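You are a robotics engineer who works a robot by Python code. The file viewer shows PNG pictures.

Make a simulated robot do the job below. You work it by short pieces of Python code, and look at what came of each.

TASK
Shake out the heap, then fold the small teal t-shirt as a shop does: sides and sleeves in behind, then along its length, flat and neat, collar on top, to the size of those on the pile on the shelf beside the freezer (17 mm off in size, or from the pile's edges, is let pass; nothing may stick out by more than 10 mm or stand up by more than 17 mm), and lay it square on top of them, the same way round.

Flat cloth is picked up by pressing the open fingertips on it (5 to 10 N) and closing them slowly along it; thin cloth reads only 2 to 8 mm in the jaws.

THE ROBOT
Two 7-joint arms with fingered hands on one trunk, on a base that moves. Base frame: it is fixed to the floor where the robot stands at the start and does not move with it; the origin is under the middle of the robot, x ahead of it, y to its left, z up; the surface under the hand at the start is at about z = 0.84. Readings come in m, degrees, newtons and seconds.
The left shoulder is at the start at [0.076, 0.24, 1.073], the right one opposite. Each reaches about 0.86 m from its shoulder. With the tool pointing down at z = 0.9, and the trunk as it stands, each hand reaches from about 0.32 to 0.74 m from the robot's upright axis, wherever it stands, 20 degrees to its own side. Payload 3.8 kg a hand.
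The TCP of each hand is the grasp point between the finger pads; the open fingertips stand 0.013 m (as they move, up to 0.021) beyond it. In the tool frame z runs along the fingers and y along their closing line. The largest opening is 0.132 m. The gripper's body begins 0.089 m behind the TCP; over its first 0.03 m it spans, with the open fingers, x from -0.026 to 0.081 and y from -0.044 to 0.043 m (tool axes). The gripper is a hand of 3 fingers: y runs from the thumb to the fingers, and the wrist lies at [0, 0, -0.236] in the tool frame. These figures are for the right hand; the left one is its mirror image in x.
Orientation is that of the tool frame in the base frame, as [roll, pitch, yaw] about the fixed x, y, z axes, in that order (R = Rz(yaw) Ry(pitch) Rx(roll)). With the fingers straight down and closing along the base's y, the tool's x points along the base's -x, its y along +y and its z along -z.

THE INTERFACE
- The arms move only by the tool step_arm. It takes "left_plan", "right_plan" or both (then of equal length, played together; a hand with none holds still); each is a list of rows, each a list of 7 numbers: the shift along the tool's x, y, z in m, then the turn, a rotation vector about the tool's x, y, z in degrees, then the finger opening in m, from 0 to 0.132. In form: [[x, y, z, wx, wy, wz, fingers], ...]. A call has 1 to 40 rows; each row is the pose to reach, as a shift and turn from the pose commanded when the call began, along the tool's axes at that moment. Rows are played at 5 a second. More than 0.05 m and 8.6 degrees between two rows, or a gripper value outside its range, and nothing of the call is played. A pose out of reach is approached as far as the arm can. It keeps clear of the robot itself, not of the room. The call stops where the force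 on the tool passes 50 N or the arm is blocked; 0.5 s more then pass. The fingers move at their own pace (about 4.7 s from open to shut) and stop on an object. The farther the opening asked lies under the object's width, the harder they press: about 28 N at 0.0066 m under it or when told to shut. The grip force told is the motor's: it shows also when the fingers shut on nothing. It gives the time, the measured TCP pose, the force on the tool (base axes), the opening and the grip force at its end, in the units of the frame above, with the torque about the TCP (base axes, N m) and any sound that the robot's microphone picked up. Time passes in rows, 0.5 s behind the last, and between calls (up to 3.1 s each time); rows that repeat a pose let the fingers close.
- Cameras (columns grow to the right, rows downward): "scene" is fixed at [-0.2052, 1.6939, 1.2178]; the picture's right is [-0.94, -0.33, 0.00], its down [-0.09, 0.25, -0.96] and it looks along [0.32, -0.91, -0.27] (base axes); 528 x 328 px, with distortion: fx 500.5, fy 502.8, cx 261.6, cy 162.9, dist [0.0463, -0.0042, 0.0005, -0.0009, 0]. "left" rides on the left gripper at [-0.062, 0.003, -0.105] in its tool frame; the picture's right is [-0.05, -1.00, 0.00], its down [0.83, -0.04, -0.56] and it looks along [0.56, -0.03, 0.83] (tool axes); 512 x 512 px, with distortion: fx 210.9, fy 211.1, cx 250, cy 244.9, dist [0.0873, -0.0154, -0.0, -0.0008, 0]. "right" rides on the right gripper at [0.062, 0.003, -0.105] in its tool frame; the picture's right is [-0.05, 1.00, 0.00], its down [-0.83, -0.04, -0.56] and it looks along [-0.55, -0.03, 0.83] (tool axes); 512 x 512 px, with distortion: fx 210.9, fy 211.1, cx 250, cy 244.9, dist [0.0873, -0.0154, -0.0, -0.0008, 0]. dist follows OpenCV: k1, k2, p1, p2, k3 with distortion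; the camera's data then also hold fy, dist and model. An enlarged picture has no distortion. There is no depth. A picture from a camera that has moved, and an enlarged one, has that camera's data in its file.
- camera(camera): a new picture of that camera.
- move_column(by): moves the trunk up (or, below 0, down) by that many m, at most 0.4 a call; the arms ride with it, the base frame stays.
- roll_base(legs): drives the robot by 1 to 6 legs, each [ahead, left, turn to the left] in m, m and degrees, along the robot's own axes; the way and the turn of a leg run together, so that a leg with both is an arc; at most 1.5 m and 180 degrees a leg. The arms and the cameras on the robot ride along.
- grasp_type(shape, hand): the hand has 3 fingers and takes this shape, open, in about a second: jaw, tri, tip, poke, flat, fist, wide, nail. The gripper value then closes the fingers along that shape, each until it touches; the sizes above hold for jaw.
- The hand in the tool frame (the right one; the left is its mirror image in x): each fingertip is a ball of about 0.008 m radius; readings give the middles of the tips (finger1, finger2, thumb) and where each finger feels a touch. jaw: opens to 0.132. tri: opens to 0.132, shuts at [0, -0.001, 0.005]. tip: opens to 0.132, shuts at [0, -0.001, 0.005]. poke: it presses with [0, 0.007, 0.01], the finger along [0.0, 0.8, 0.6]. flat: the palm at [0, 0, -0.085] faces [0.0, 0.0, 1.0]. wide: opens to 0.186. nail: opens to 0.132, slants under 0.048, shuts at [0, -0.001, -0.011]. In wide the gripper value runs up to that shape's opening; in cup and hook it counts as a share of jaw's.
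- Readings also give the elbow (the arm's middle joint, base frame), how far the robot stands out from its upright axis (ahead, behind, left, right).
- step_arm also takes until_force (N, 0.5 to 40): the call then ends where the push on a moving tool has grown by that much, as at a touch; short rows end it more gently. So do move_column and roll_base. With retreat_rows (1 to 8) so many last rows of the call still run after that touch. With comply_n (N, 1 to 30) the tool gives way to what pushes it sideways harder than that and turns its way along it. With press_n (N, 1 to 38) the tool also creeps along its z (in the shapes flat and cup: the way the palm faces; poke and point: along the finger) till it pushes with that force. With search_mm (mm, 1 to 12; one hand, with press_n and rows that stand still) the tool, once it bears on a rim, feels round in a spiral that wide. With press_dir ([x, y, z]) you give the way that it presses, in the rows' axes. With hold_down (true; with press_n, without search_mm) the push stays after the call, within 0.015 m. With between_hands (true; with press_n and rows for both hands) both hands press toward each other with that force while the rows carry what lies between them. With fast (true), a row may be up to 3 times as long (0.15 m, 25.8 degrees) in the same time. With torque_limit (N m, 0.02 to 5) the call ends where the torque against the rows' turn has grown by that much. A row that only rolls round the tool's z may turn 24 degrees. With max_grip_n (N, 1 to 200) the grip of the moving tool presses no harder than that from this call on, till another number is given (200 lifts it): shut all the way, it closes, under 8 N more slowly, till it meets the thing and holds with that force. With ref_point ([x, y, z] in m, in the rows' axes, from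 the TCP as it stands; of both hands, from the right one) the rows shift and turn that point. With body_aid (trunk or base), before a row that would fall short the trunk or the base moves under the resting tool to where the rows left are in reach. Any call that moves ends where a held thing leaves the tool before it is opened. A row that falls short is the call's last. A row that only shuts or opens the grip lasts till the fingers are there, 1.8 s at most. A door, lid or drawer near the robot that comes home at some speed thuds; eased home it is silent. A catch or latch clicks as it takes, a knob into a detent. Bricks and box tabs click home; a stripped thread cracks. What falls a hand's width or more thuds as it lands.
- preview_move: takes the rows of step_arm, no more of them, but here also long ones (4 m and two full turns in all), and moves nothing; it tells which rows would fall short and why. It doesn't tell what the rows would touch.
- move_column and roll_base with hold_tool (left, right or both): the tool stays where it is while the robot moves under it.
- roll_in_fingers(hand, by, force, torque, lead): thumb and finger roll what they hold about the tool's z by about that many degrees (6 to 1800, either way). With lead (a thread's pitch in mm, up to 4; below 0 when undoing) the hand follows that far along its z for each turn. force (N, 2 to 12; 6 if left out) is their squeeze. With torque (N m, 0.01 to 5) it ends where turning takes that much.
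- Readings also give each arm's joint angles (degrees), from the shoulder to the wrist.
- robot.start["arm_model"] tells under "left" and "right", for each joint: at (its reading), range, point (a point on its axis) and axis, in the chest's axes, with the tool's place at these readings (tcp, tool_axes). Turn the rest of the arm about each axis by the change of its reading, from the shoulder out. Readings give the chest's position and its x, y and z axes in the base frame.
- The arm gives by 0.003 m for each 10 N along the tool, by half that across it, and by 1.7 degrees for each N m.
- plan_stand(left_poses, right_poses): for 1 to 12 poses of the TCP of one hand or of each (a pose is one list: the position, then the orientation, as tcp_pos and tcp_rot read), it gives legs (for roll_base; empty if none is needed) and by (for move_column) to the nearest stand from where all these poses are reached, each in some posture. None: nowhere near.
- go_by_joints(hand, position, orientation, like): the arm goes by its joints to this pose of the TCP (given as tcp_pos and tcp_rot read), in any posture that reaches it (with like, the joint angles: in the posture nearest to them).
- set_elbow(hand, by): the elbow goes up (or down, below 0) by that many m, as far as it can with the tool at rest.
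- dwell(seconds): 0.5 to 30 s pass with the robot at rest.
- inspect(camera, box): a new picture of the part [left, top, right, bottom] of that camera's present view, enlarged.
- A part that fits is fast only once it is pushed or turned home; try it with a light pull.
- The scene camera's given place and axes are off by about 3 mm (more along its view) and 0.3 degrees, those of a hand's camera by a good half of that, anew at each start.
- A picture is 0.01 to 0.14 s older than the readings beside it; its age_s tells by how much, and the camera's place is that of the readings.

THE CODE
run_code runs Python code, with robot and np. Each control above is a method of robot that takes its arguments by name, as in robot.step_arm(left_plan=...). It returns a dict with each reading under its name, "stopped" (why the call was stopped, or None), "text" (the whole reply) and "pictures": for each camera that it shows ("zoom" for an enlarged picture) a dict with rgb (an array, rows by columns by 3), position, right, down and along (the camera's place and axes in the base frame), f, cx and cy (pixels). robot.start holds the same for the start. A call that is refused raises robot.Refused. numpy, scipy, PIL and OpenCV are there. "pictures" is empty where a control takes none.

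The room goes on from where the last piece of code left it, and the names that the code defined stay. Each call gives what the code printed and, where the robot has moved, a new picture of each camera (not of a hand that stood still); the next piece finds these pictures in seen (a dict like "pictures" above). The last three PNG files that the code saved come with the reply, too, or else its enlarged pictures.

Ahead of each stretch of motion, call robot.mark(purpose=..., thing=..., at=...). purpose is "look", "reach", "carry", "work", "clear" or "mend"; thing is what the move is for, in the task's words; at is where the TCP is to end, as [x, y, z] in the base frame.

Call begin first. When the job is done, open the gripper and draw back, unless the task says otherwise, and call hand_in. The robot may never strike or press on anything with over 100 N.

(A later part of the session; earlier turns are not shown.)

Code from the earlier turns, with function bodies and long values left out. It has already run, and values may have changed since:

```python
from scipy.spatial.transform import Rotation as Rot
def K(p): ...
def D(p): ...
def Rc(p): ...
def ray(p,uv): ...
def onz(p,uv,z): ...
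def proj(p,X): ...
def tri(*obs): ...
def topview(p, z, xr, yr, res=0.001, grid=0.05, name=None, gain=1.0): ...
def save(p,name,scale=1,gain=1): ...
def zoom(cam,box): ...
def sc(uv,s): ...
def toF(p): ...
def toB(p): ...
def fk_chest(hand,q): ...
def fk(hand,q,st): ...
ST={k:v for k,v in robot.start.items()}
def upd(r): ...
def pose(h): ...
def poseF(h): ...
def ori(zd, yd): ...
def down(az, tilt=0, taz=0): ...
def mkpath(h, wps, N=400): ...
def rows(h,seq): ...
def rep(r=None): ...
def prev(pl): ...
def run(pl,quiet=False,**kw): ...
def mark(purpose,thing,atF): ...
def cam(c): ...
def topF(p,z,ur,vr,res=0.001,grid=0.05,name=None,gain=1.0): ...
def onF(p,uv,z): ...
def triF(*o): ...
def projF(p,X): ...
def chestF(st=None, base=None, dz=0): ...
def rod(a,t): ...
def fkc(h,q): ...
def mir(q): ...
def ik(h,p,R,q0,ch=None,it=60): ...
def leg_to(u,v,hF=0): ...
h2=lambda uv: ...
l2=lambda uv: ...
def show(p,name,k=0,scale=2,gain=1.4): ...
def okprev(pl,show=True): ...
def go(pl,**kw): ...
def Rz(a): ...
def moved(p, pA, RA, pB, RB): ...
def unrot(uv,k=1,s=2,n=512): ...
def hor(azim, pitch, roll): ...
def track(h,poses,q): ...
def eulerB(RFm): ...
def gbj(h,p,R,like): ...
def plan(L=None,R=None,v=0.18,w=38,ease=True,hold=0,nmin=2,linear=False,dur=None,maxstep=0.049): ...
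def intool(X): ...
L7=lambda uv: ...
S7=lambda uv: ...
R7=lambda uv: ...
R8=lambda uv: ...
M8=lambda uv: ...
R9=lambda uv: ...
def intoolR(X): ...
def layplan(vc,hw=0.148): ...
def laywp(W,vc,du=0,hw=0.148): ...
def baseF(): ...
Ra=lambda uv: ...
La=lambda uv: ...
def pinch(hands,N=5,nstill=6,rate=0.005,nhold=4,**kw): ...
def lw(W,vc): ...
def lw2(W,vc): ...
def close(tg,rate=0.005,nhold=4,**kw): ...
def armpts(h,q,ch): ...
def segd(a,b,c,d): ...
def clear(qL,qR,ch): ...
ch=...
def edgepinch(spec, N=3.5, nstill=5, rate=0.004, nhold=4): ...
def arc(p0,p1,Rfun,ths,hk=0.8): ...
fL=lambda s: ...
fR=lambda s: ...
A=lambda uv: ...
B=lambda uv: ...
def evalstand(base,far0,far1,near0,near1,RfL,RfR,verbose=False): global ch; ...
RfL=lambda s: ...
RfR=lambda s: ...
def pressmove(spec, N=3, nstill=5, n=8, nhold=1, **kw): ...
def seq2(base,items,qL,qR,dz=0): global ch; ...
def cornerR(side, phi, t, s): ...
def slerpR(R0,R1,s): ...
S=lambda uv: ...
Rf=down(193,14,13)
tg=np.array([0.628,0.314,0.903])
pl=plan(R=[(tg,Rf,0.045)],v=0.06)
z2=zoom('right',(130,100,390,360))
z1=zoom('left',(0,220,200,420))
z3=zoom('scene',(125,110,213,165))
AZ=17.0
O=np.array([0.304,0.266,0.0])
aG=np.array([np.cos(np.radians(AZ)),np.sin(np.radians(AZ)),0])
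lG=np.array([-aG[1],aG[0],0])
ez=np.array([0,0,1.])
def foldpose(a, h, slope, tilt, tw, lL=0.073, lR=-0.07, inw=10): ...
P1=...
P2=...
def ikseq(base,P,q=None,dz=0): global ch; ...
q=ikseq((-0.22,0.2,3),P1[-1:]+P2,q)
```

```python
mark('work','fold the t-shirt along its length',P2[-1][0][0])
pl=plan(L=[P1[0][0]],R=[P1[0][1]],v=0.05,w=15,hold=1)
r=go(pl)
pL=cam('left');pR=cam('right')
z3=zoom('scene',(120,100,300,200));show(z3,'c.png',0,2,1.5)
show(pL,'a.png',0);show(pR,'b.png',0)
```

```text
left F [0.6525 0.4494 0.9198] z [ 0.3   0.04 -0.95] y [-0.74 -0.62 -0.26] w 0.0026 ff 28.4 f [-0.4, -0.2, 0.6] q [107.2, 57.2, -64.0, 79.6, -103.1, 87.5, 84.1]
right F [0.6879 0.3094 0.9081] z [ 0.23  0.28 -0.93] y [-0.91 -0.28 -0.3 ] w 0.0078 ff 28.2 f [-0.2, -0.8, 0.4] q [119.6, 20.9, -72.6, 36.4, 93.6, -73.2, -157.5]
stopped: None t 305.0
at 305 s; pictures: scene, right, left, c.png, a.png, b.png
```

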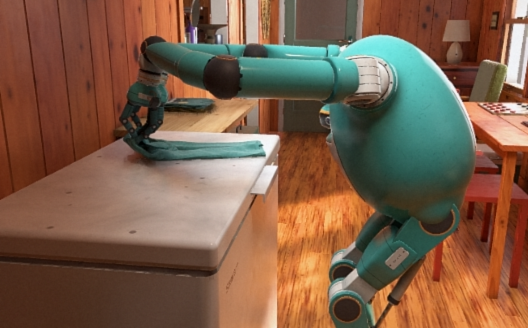

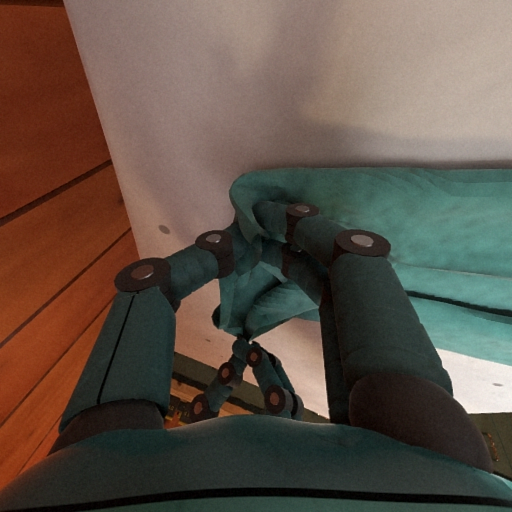

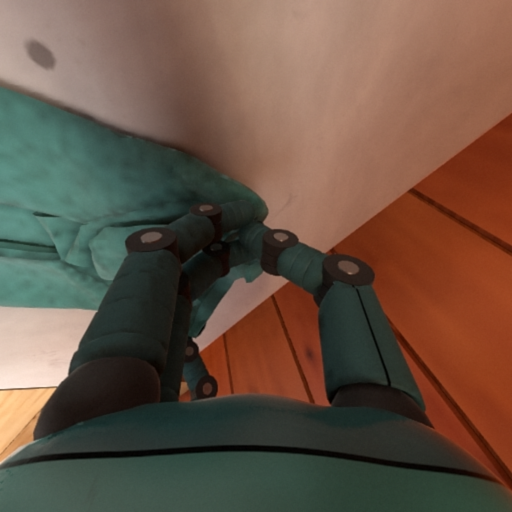

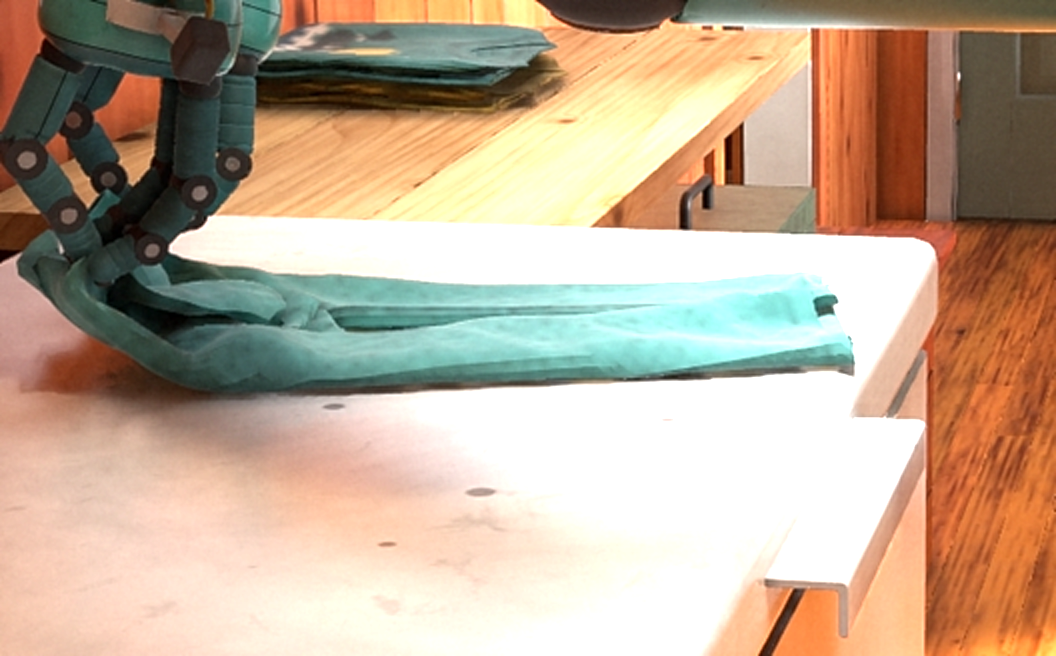

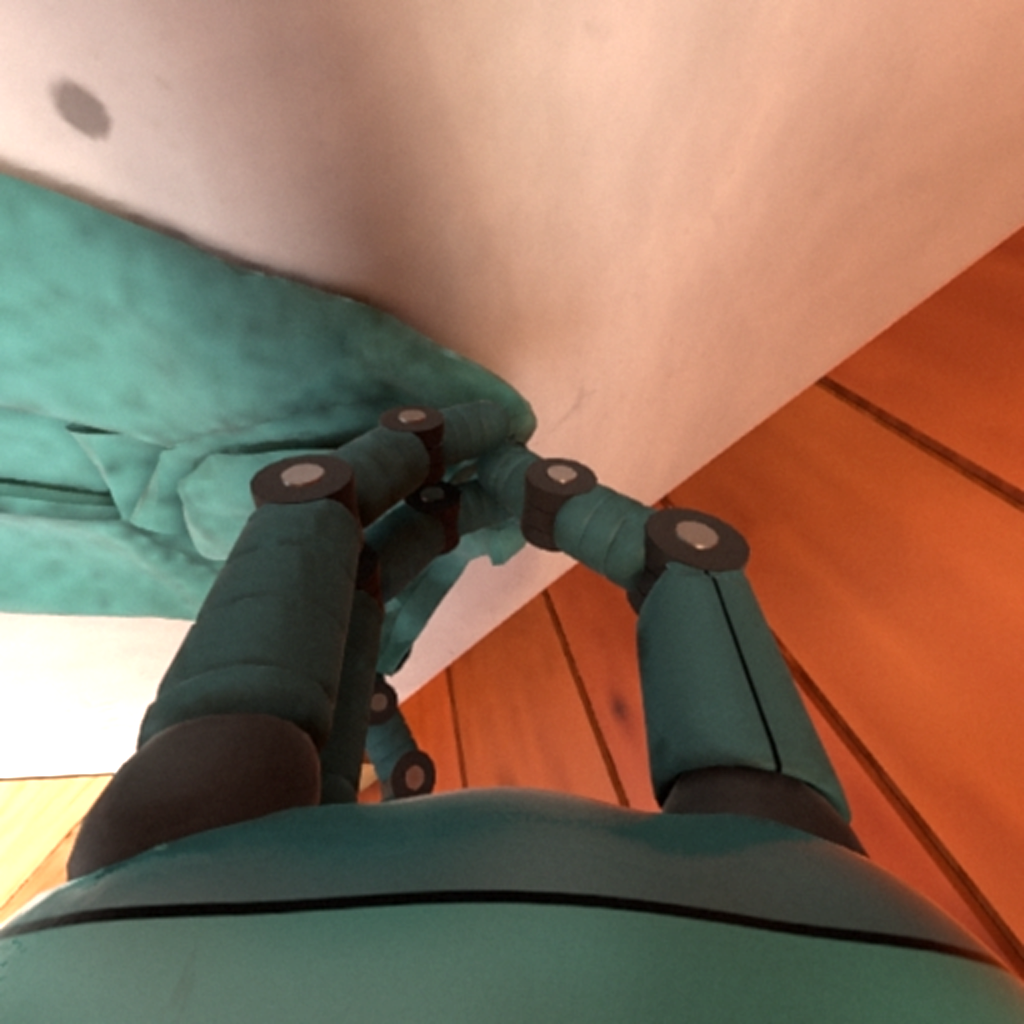

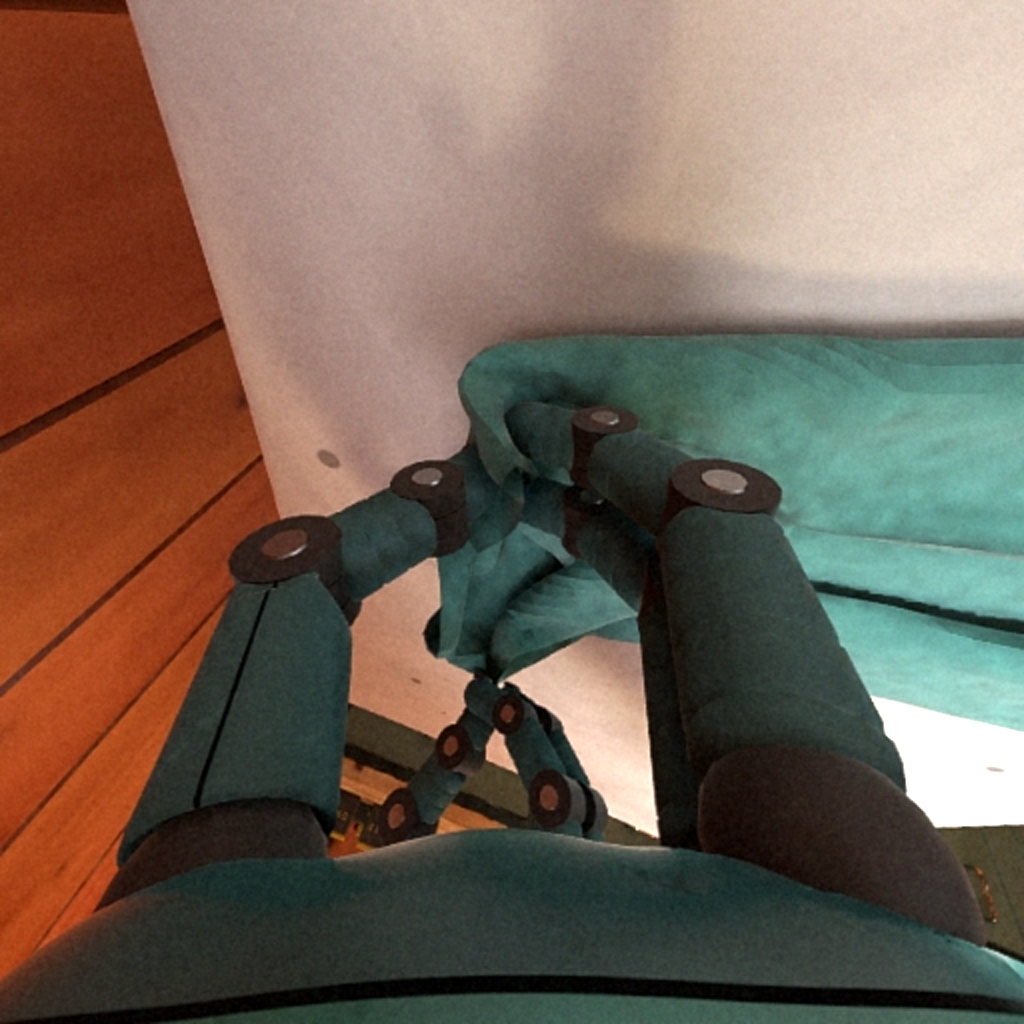

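```python
print('hem L',onF(z3,S((853,370)),0.853),'left edge',onF(z3,S((600,378)),0.853),onF(z3,S((330,386)),0.853))
print('spots',onF(z3,S((481,492)),0.851),onF(z3,S((334,407)),0.851),onF(z3,S((667,420)),0.851))
P1=[foldpose(0.350,0.105,100,24,18),foldpose(0.301,0.155,95,31,14),foldpose(0.256,0.19,90,37,12),foldpose(0.222,0.20,90,40,12)]
pl=plan(L=[x[0] for x in P1],R=[x[1] for x in P1],v=0.085,w=20,hold=1)
r=go(pl)
pL=cam('left');pR=cam('right')
z3=zoom('scene',(140,70,300,190));show(z3,'c.png',0,2,1.5)
show(pL,'a.png',0);show(pR,'b.png',0)
```

```text
hem L [0.311  0.3438 0.853 ] left edge [0.4281 0.3779 0.853 ] [0.5508 0.4127 0.853 ]
spots [0.4358 0.559  0.851 ] [0.5394 0.4411 0.851 ] [0.3823 0.4379 0.851 ]
left F [0.489  0.3998 1.0574] z [ 0.64  0.08 -0.77] y [-0.67 -0.42 -0.61] w 0.0026 ff 28.4 f [-0.9, -0.4, 0.3] q [119.6, 69.7, -58.2, 129.3, -104.4, 101.9, 109.5]
right F [0.5334 0.2608 1.0459] z [ 0.54  0.38 -0.75] y [-0.73 -0.22 -0.64] w 0.0078 ff 27.9 f [-0.1, -1.0, 0.2] q [125.6, 58.2, -71.1, 113.5, 76.9, -68.4, -110.8]
stopped: None t 308.8
at 309 s; pictures: scene, right, left, c.png, a.png, b.png
```

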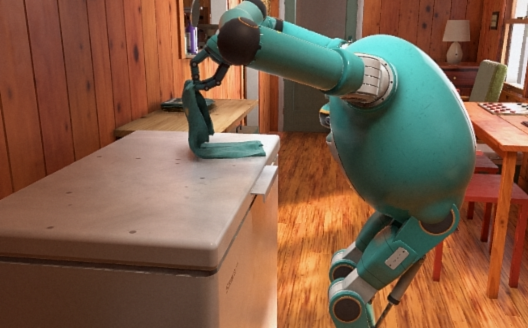

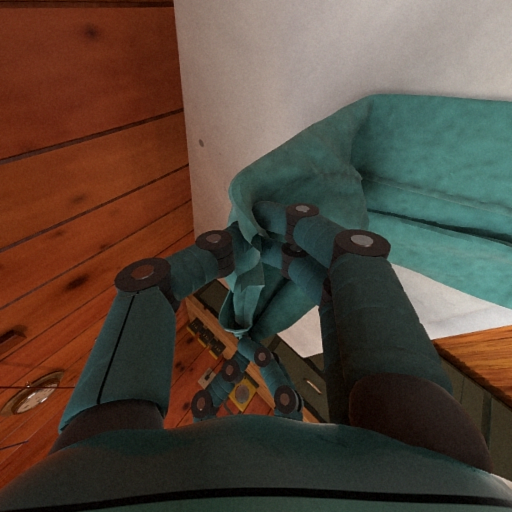

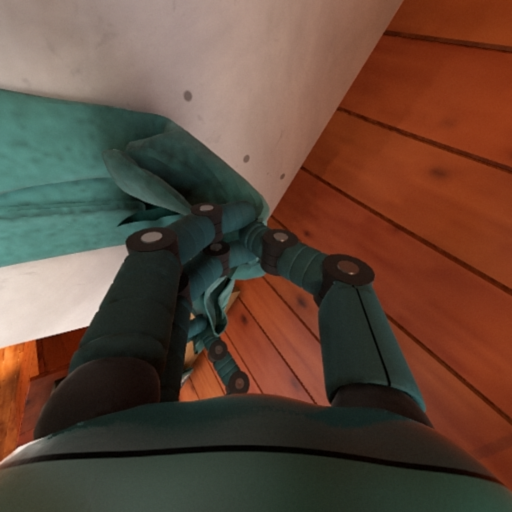

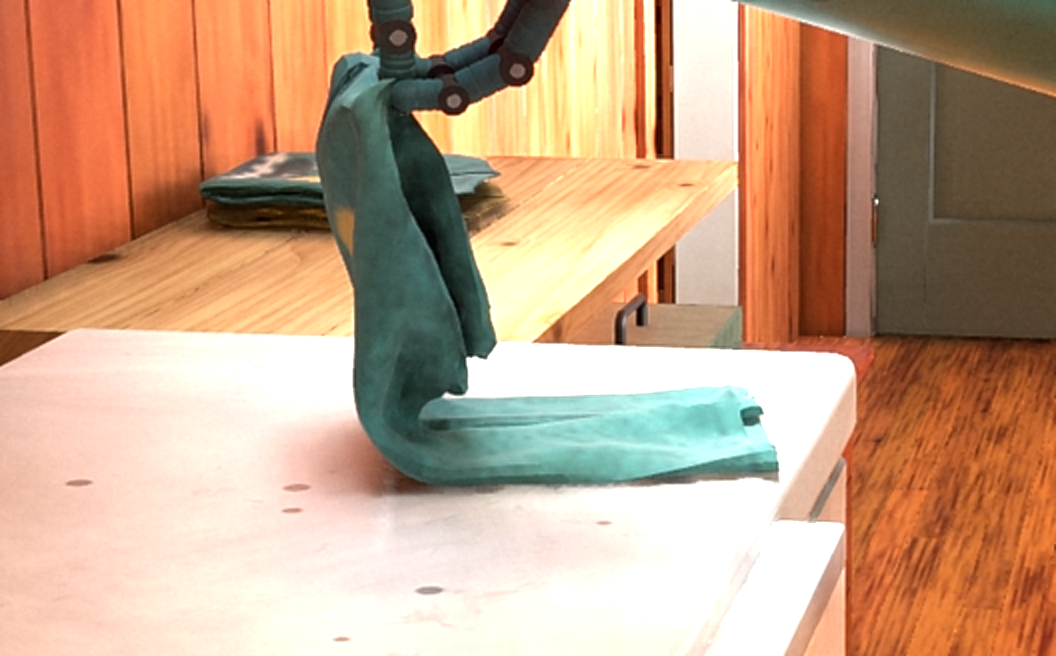

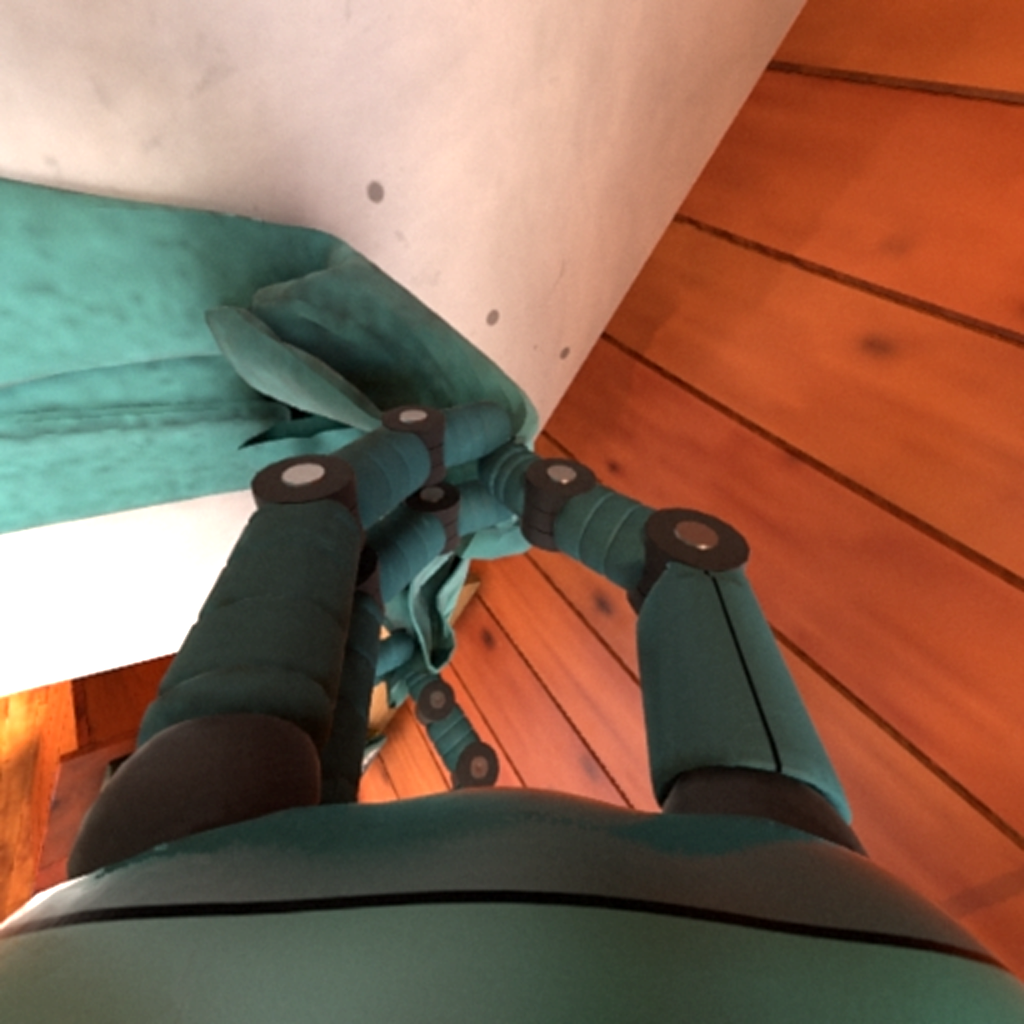

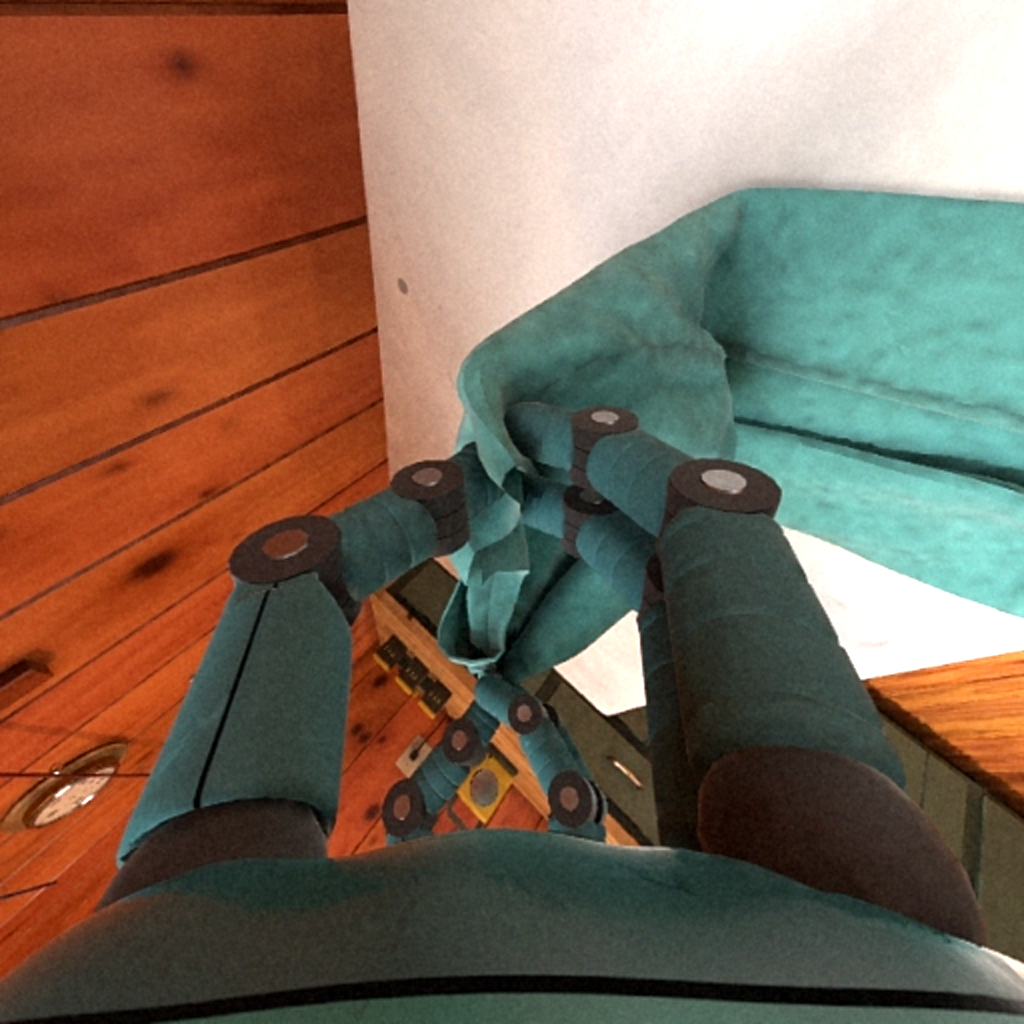

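```python
def toG(p): d=np.array(p)-O; return np.array([d@aG,d@lG,p[2]]).round(4)
X,e=triF((pL,S((209,314))),(z3,S((470,357))));print('sleeve tip',X,toG(X),e)
X,e=triF((pL,S((255,296))),(z3,S((462,392))));print('underarm',X,toG(X),e)
print('hem L',toG(onF(z3,S((778,471)),0.853)))
for uv in[(0,178),(200,210),(325,232)]: print('L edge',toG(onF(pL,S(uv),0.855)))
for uv in[(0,532),(250,490)]: print('R edge (Lcam)',toG(onF(pL,S(uv),0.858)))
for uv in[(745,189),(900,193),(1022,203)]: print('R edge',toG(onF(pR,S(uv),0.861)))
for uv in[(790,530),(1022,613)]: print('L edge (Rcam)',toG(onF(pR,S(uv),0.865)))
z1=zoom('left',(60,80,260,280));show(z1,'a.png',0,2,1.8)
z4=zoom('scene',(175,100,263,165));show(z4,'b.png',0,2,1.9)
```

```text
sleeve tip [0.4618 0.3702 0.9159] [0.1814 0.0535 0.9159] [0.0037, 0.0037]
underarm [0.4729 0.3774 0.9008] [0.1941 0.0571 0.9008] [0.0045, 0.0045]
hem L [0.0274 0.061  0.853 ]
L edge [0.1325 0.0749 0.855 ]
L edge [0.1924 0.0749 0.855 ]
L edge [0.2482 0.0738 0.855 ]
R edge (Lcam) [ 0.0806 -0.0917  0.858 ]
R edge (Lcam) [ 0.1929 -0.0979  0.858 ]
R edge [ 0.2243 -0.0991  0.861 ]
R edge [ 0.1696 -0.1007  0.861 ]
R edge [ 0.136  -0.0997  0.861 ]
L edge (Rcam) [0.1345 0.0736 0.865 ]
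L edge (Rcam) [0.038  0.0653 0.865 ]
at 310 s; pictures: a.png, b.png
```

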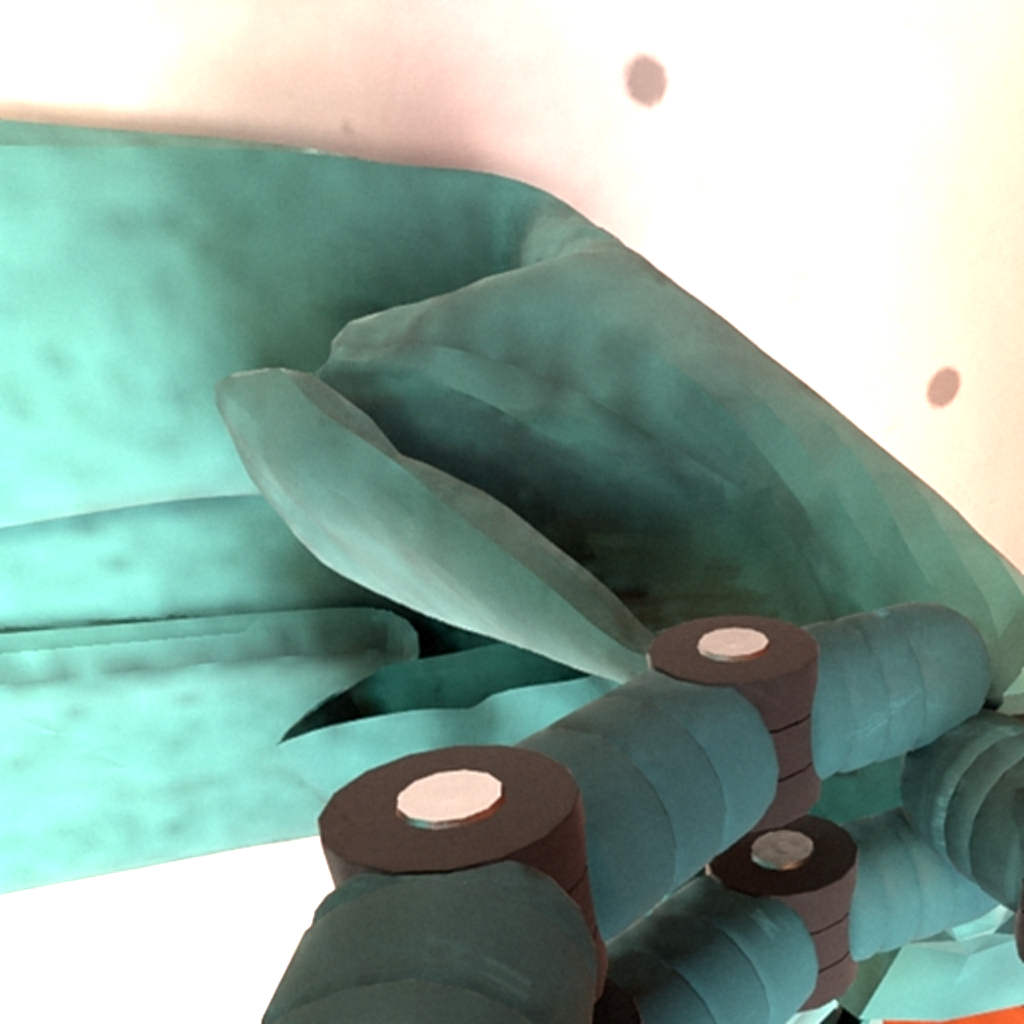

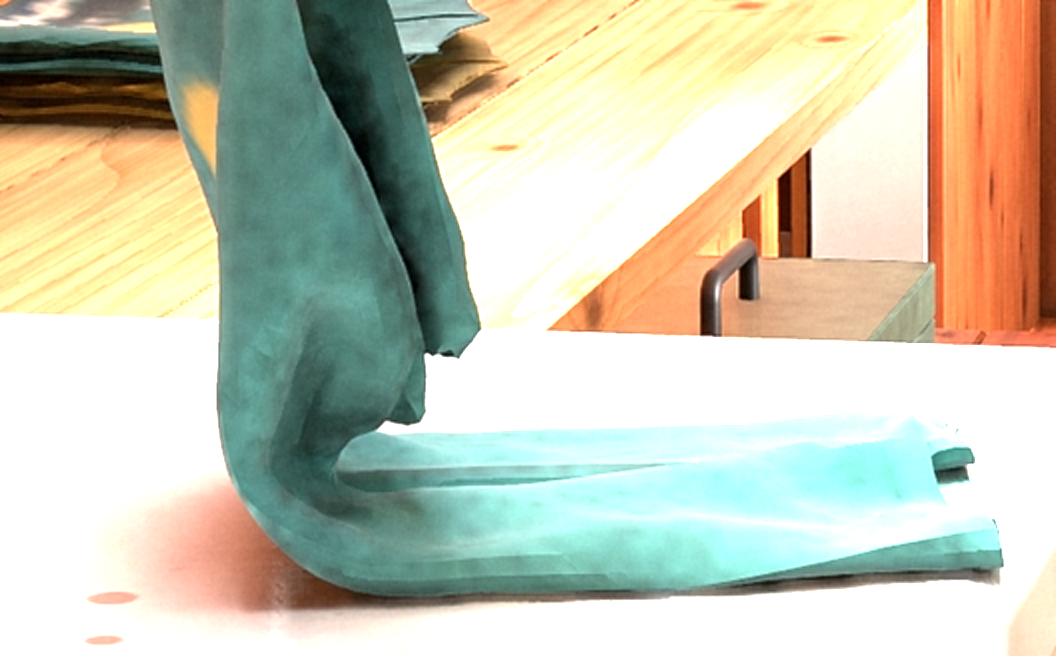

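```python
O=O+0.007*aG-0.012*lG;print(O)
P2=[foldpose(0.178,0.192,85,42,38,lL=0.068,lR=-0.078),foldpose(0.12,0.135,75,44,38),foldpose(0.065,0.08,60,45,38),foldpose(0.035,0.048,35,46,38),foldpose(0.023,0.03,15,46,38)]
cur=[(poseF('left')+(0,),poseF('right')+(0,))]
q=ikseq((-0.21,0.21,3),cur+P2)
lg=leg_to(-0.21,0.21,3);print(lg)
r=upd(robot.roll_base(legs=[lg],hold_tool='both'));rep(r);print(baseF())
if not r['stopped']:
    pl=plan(L=[P2[0][0]],R=[P2[0][1]],v=0.06,w=20,hold=1)
    r=go(pl)
pL=cam('left');pR=cam('right')
z3=zoom('scene',(160,80,300,180));show(z3,'c.png',0,2,1.6)
show(pL,'a.png',0);show(pR,'b.png',0)
```

```text
[0.3142 0.2566 0.    ]
[0.489 0.4   1.057] [ 125.   58.  -76.   84. -109.   78.   80.] 0.0 0.0 [0.533 0.261 1.046] [ 123.   39.  -70.   60.   84.  -62. -148.] 0.0 0.0 cl 0.146
[0.459 0.373 1.05 ] [ 121.   58.  -70.   94. -115.   83.  113.] 0.0 0.0 [0.506 0.232 1.037] [ 121.   48.  -72.   76.   80.  -60. -139.] 0.0 0.0 cl 0.149
[0.402 0.361 0.993] [ 121.   62.  -79.  112. -120.   82.  130.] 0.0 0.0 [0.45  0.224 0.981] [ 116.   56.  -75.   98.   68.  -56. -122.] 0.0 0.0 cl 0.146
[0.349 0.345 0.938] [ 116.   61.  -81.  124. -129.   86.  143.] 0.0 0.0 [0.401 0.209 0.927] [ 109.   60.  -77.  112.   55.  -56. -109.] 0.0 0.0 cl 0.146
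[0.321 0.336 0.906] [ 112.   58.  -82.  130. -135.   91.  149.] 0.0 0.0 [0.378 0.202 0.9  ] [ 105.   62.  -78.  118.   47.  -56. -103.] 0.0 0.0 cl 0.146
[0.309 0.332 0.888] [ 109.   56.  -82.  131. -138.   93.  151.] 0.0 0.0 [0.368 0.199 0.887] [ 104.   62.  -78.  120.   44.  -57. -101.] 0.0 0.0 cl 0.146
[-0.19857088850283738, -0.028818430086475895, 2.5]
left F [0.4906 0.4008 1.0578] z [ 0.64  0.08 -0.76] y [-0.67 -0.43 -0.61] w 0.0026 ff 27.5 f [-0.8, -0.7, 0.7] q [117.7, 56.0, -63.5, 83.9, -115.5, 84.3, 77.4]
right F [0.5348 0.2618 1.0455] z [ 0.54  0.39 -0.74] y [-0.73 -0.22 -0.65] w 0.0078 ff 28.5 f [-0.4, -0.9, 0.3] q [123.2, 39.0, -70.7, 60.2, 83.5, -61.6, -146.9]
stopped: None t 314.6
[-0.2058  0.2108  3.    ]
left F [0.4593 0.3731 1.0498] z [ 0.66  0.08 -0.75] y [-0.43 -0.77 -0.46] w 0.0026 ff 28.2 f [-1.0, -0.5, 0.5] q [114.7, 55.4, -60.0, 93.6, -119.6, 89.0, 110.3]
right F [0.506  0.2322 1.0368] z [ 0.57  0.39 -0.73] y [-0.71 -0.21 -0.67] w 0.0078 ff 27.6 f [-0.4, -0.2, -0.1] q [120.3, 48.4, -70.8, 77.0, 79.4, -60.5, -138.4]
stopped: None t 316.9
at 317 s; pictures: scene, right, left, c.png, a.png, b.png
```

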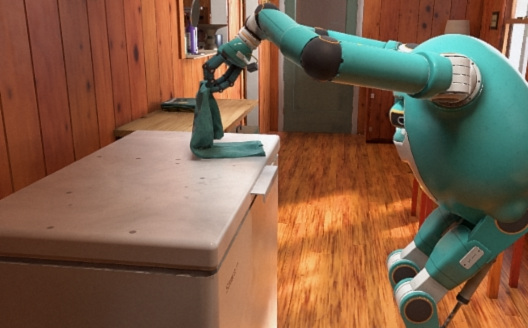

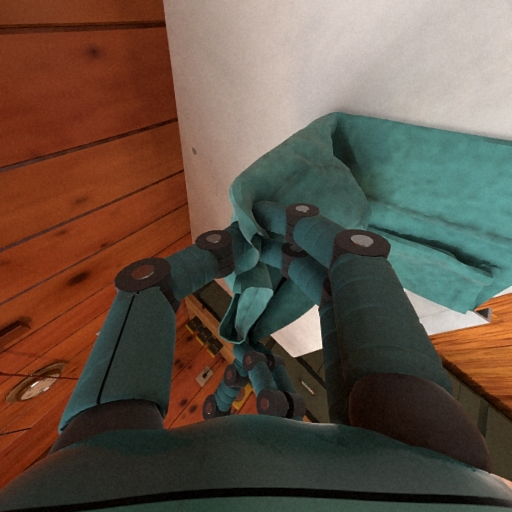

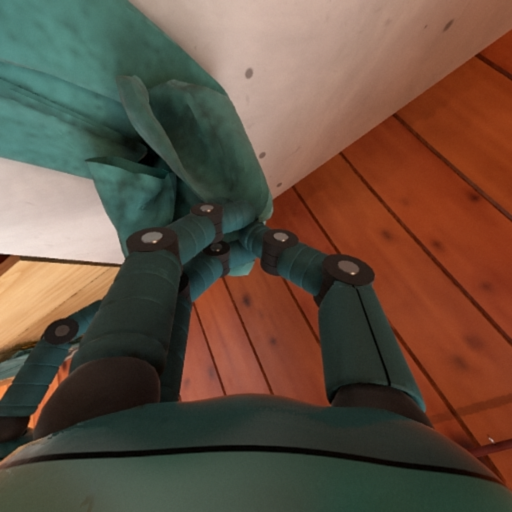

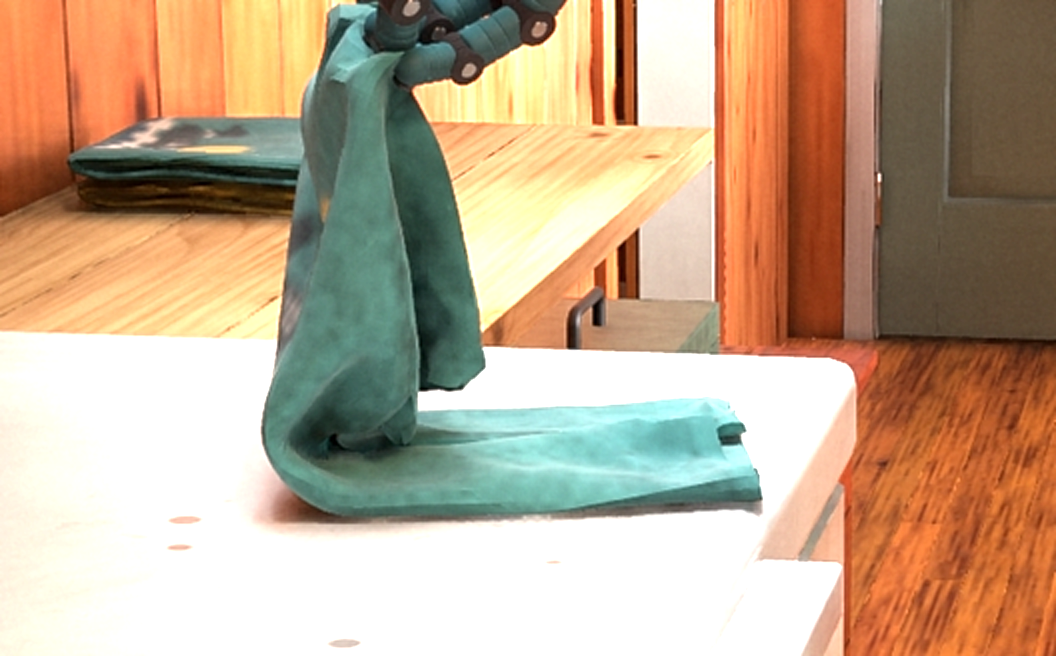

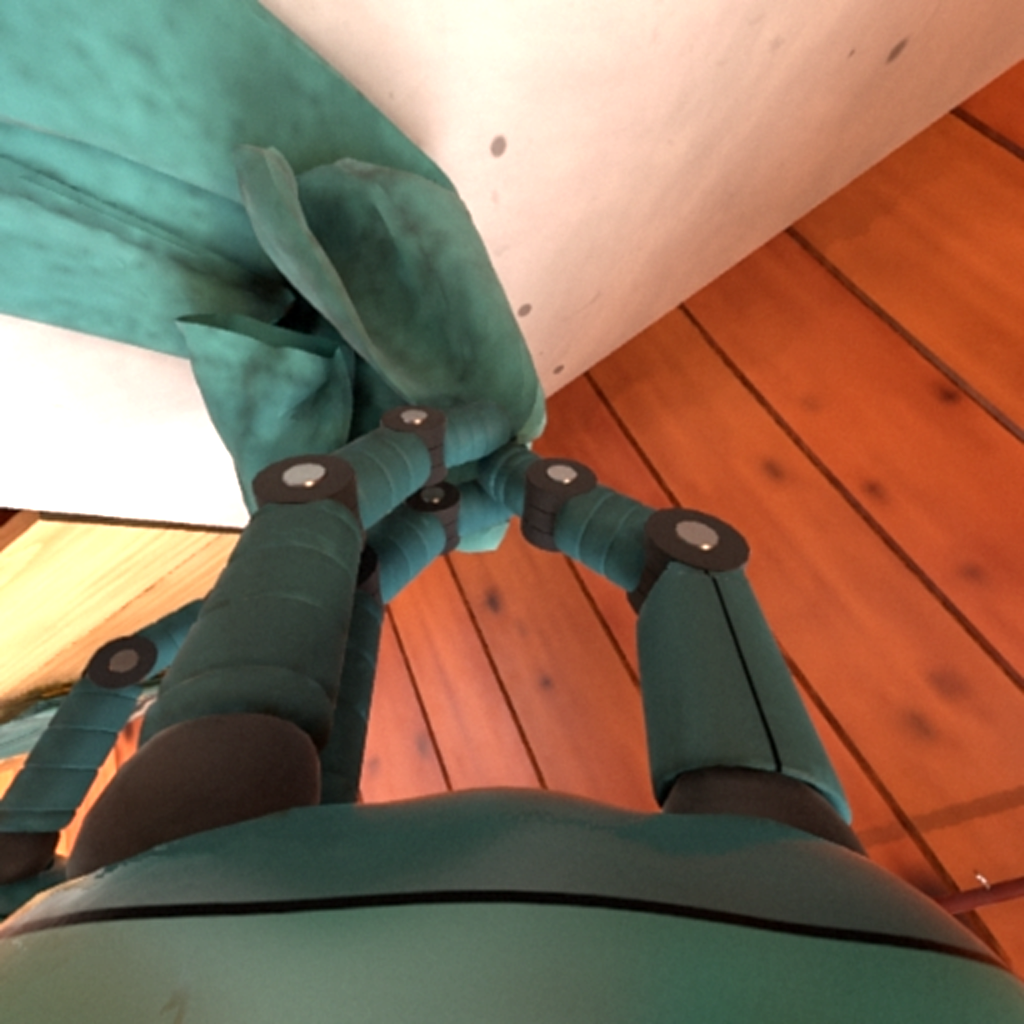

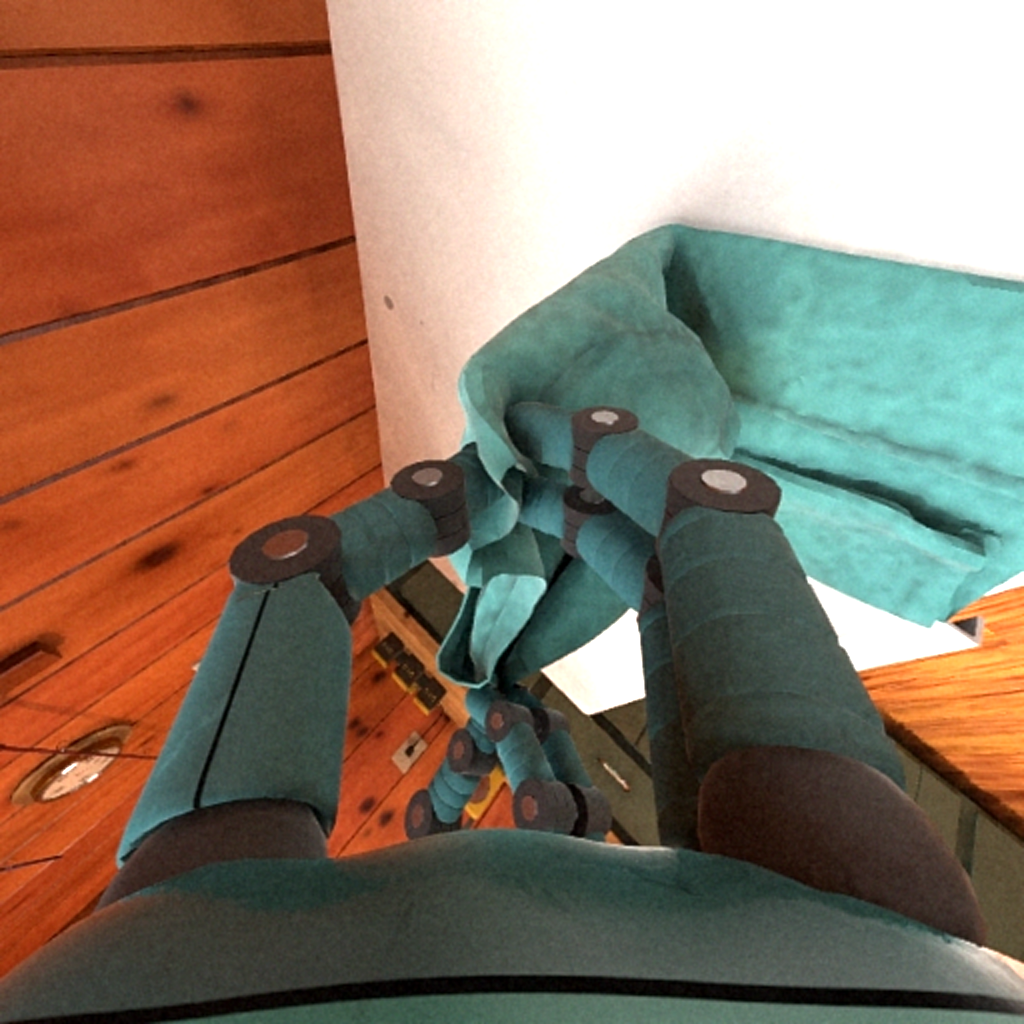

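```python
X,e=triF((pL,S((243,150))),(z3,S((484,366))));print('sleeve tip',toG(X),e)
X,e=triF((pL,S((340,162))),(z3,S((405,445))));print('underarm',toG(X),e)
print('hem L',toG(onF(z3,S((761,501)),0.853)))
for uv in[(258,0),(350,85),(435,160)]: print('L edge',toG(onF(pL,S(uv),0.855)))
for uv in[(675,226),(850,252),(1022,283)]: print('R edge',toG(onF(pR,S(uv),0.861)))
P2=[foldpose(0.145,0.168,80,43,38,lL=0.066,lR=-0.080),foldpose(0.108,0.135,75,44,38,lL=0.070,lR=-0.076)]
pl=plan(L=[x[0] for x in P2],R=[x[1] for x in P2],v=0.07,w=20,hold=1)
r=go(pl)
pL=cam('left');pR=cam('right')
z3=zoom('scene',(170,95,290,175));show(z3,'c.png',0,2,1.6)
show(pL,'a.png',0);show(pR,'b.png',0)
```

```text
sleeve tip [0.1413 0.0583 0.9137] [0.0025, 0.0025]
underarm [0.1794 0.0649 0.8839] [0.0065, 0.0065]
hem L [0.0213 0.0752 0.853 ]
L edge [0.1558 0.0837 0.855 ]
L edge [0.1926 0.0825 0.855 ]
L edge [0.2424 0.0821 0.855 ]
R edge [ 0.2127 -0.0925  0.861 ]
R edge [ 0.1385 -0.0909  0.861 ]
R edge [ 0.0871 -0.0876  0.861 ]
left F [0.3917 0.3545 0.9925] z [ 0.69  0.09 -0.72] y [-0.42 -0.76 -0.49] w 0.0026 ff 28.5 f [-1.0, -0.6, 0.9] q [108.3, 58.0, -61.5, 114.1, -126.3, 93.1, 125.6]
right F [0.4406 0.2153 0.9808] z [ 0.58  0.4  -0.71] y [-0.69 -0.21 -0.69] w 0.0078 ff 28.0 f [-0.1, -0.6, 0.4] q [114.4, 57.9, -73.4, 101.1, 67.4, -57.2, -121.2]
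stopped: None t 320.0
at 320 s; pictures: scene, right, left, c.png, a.png, b.png
```

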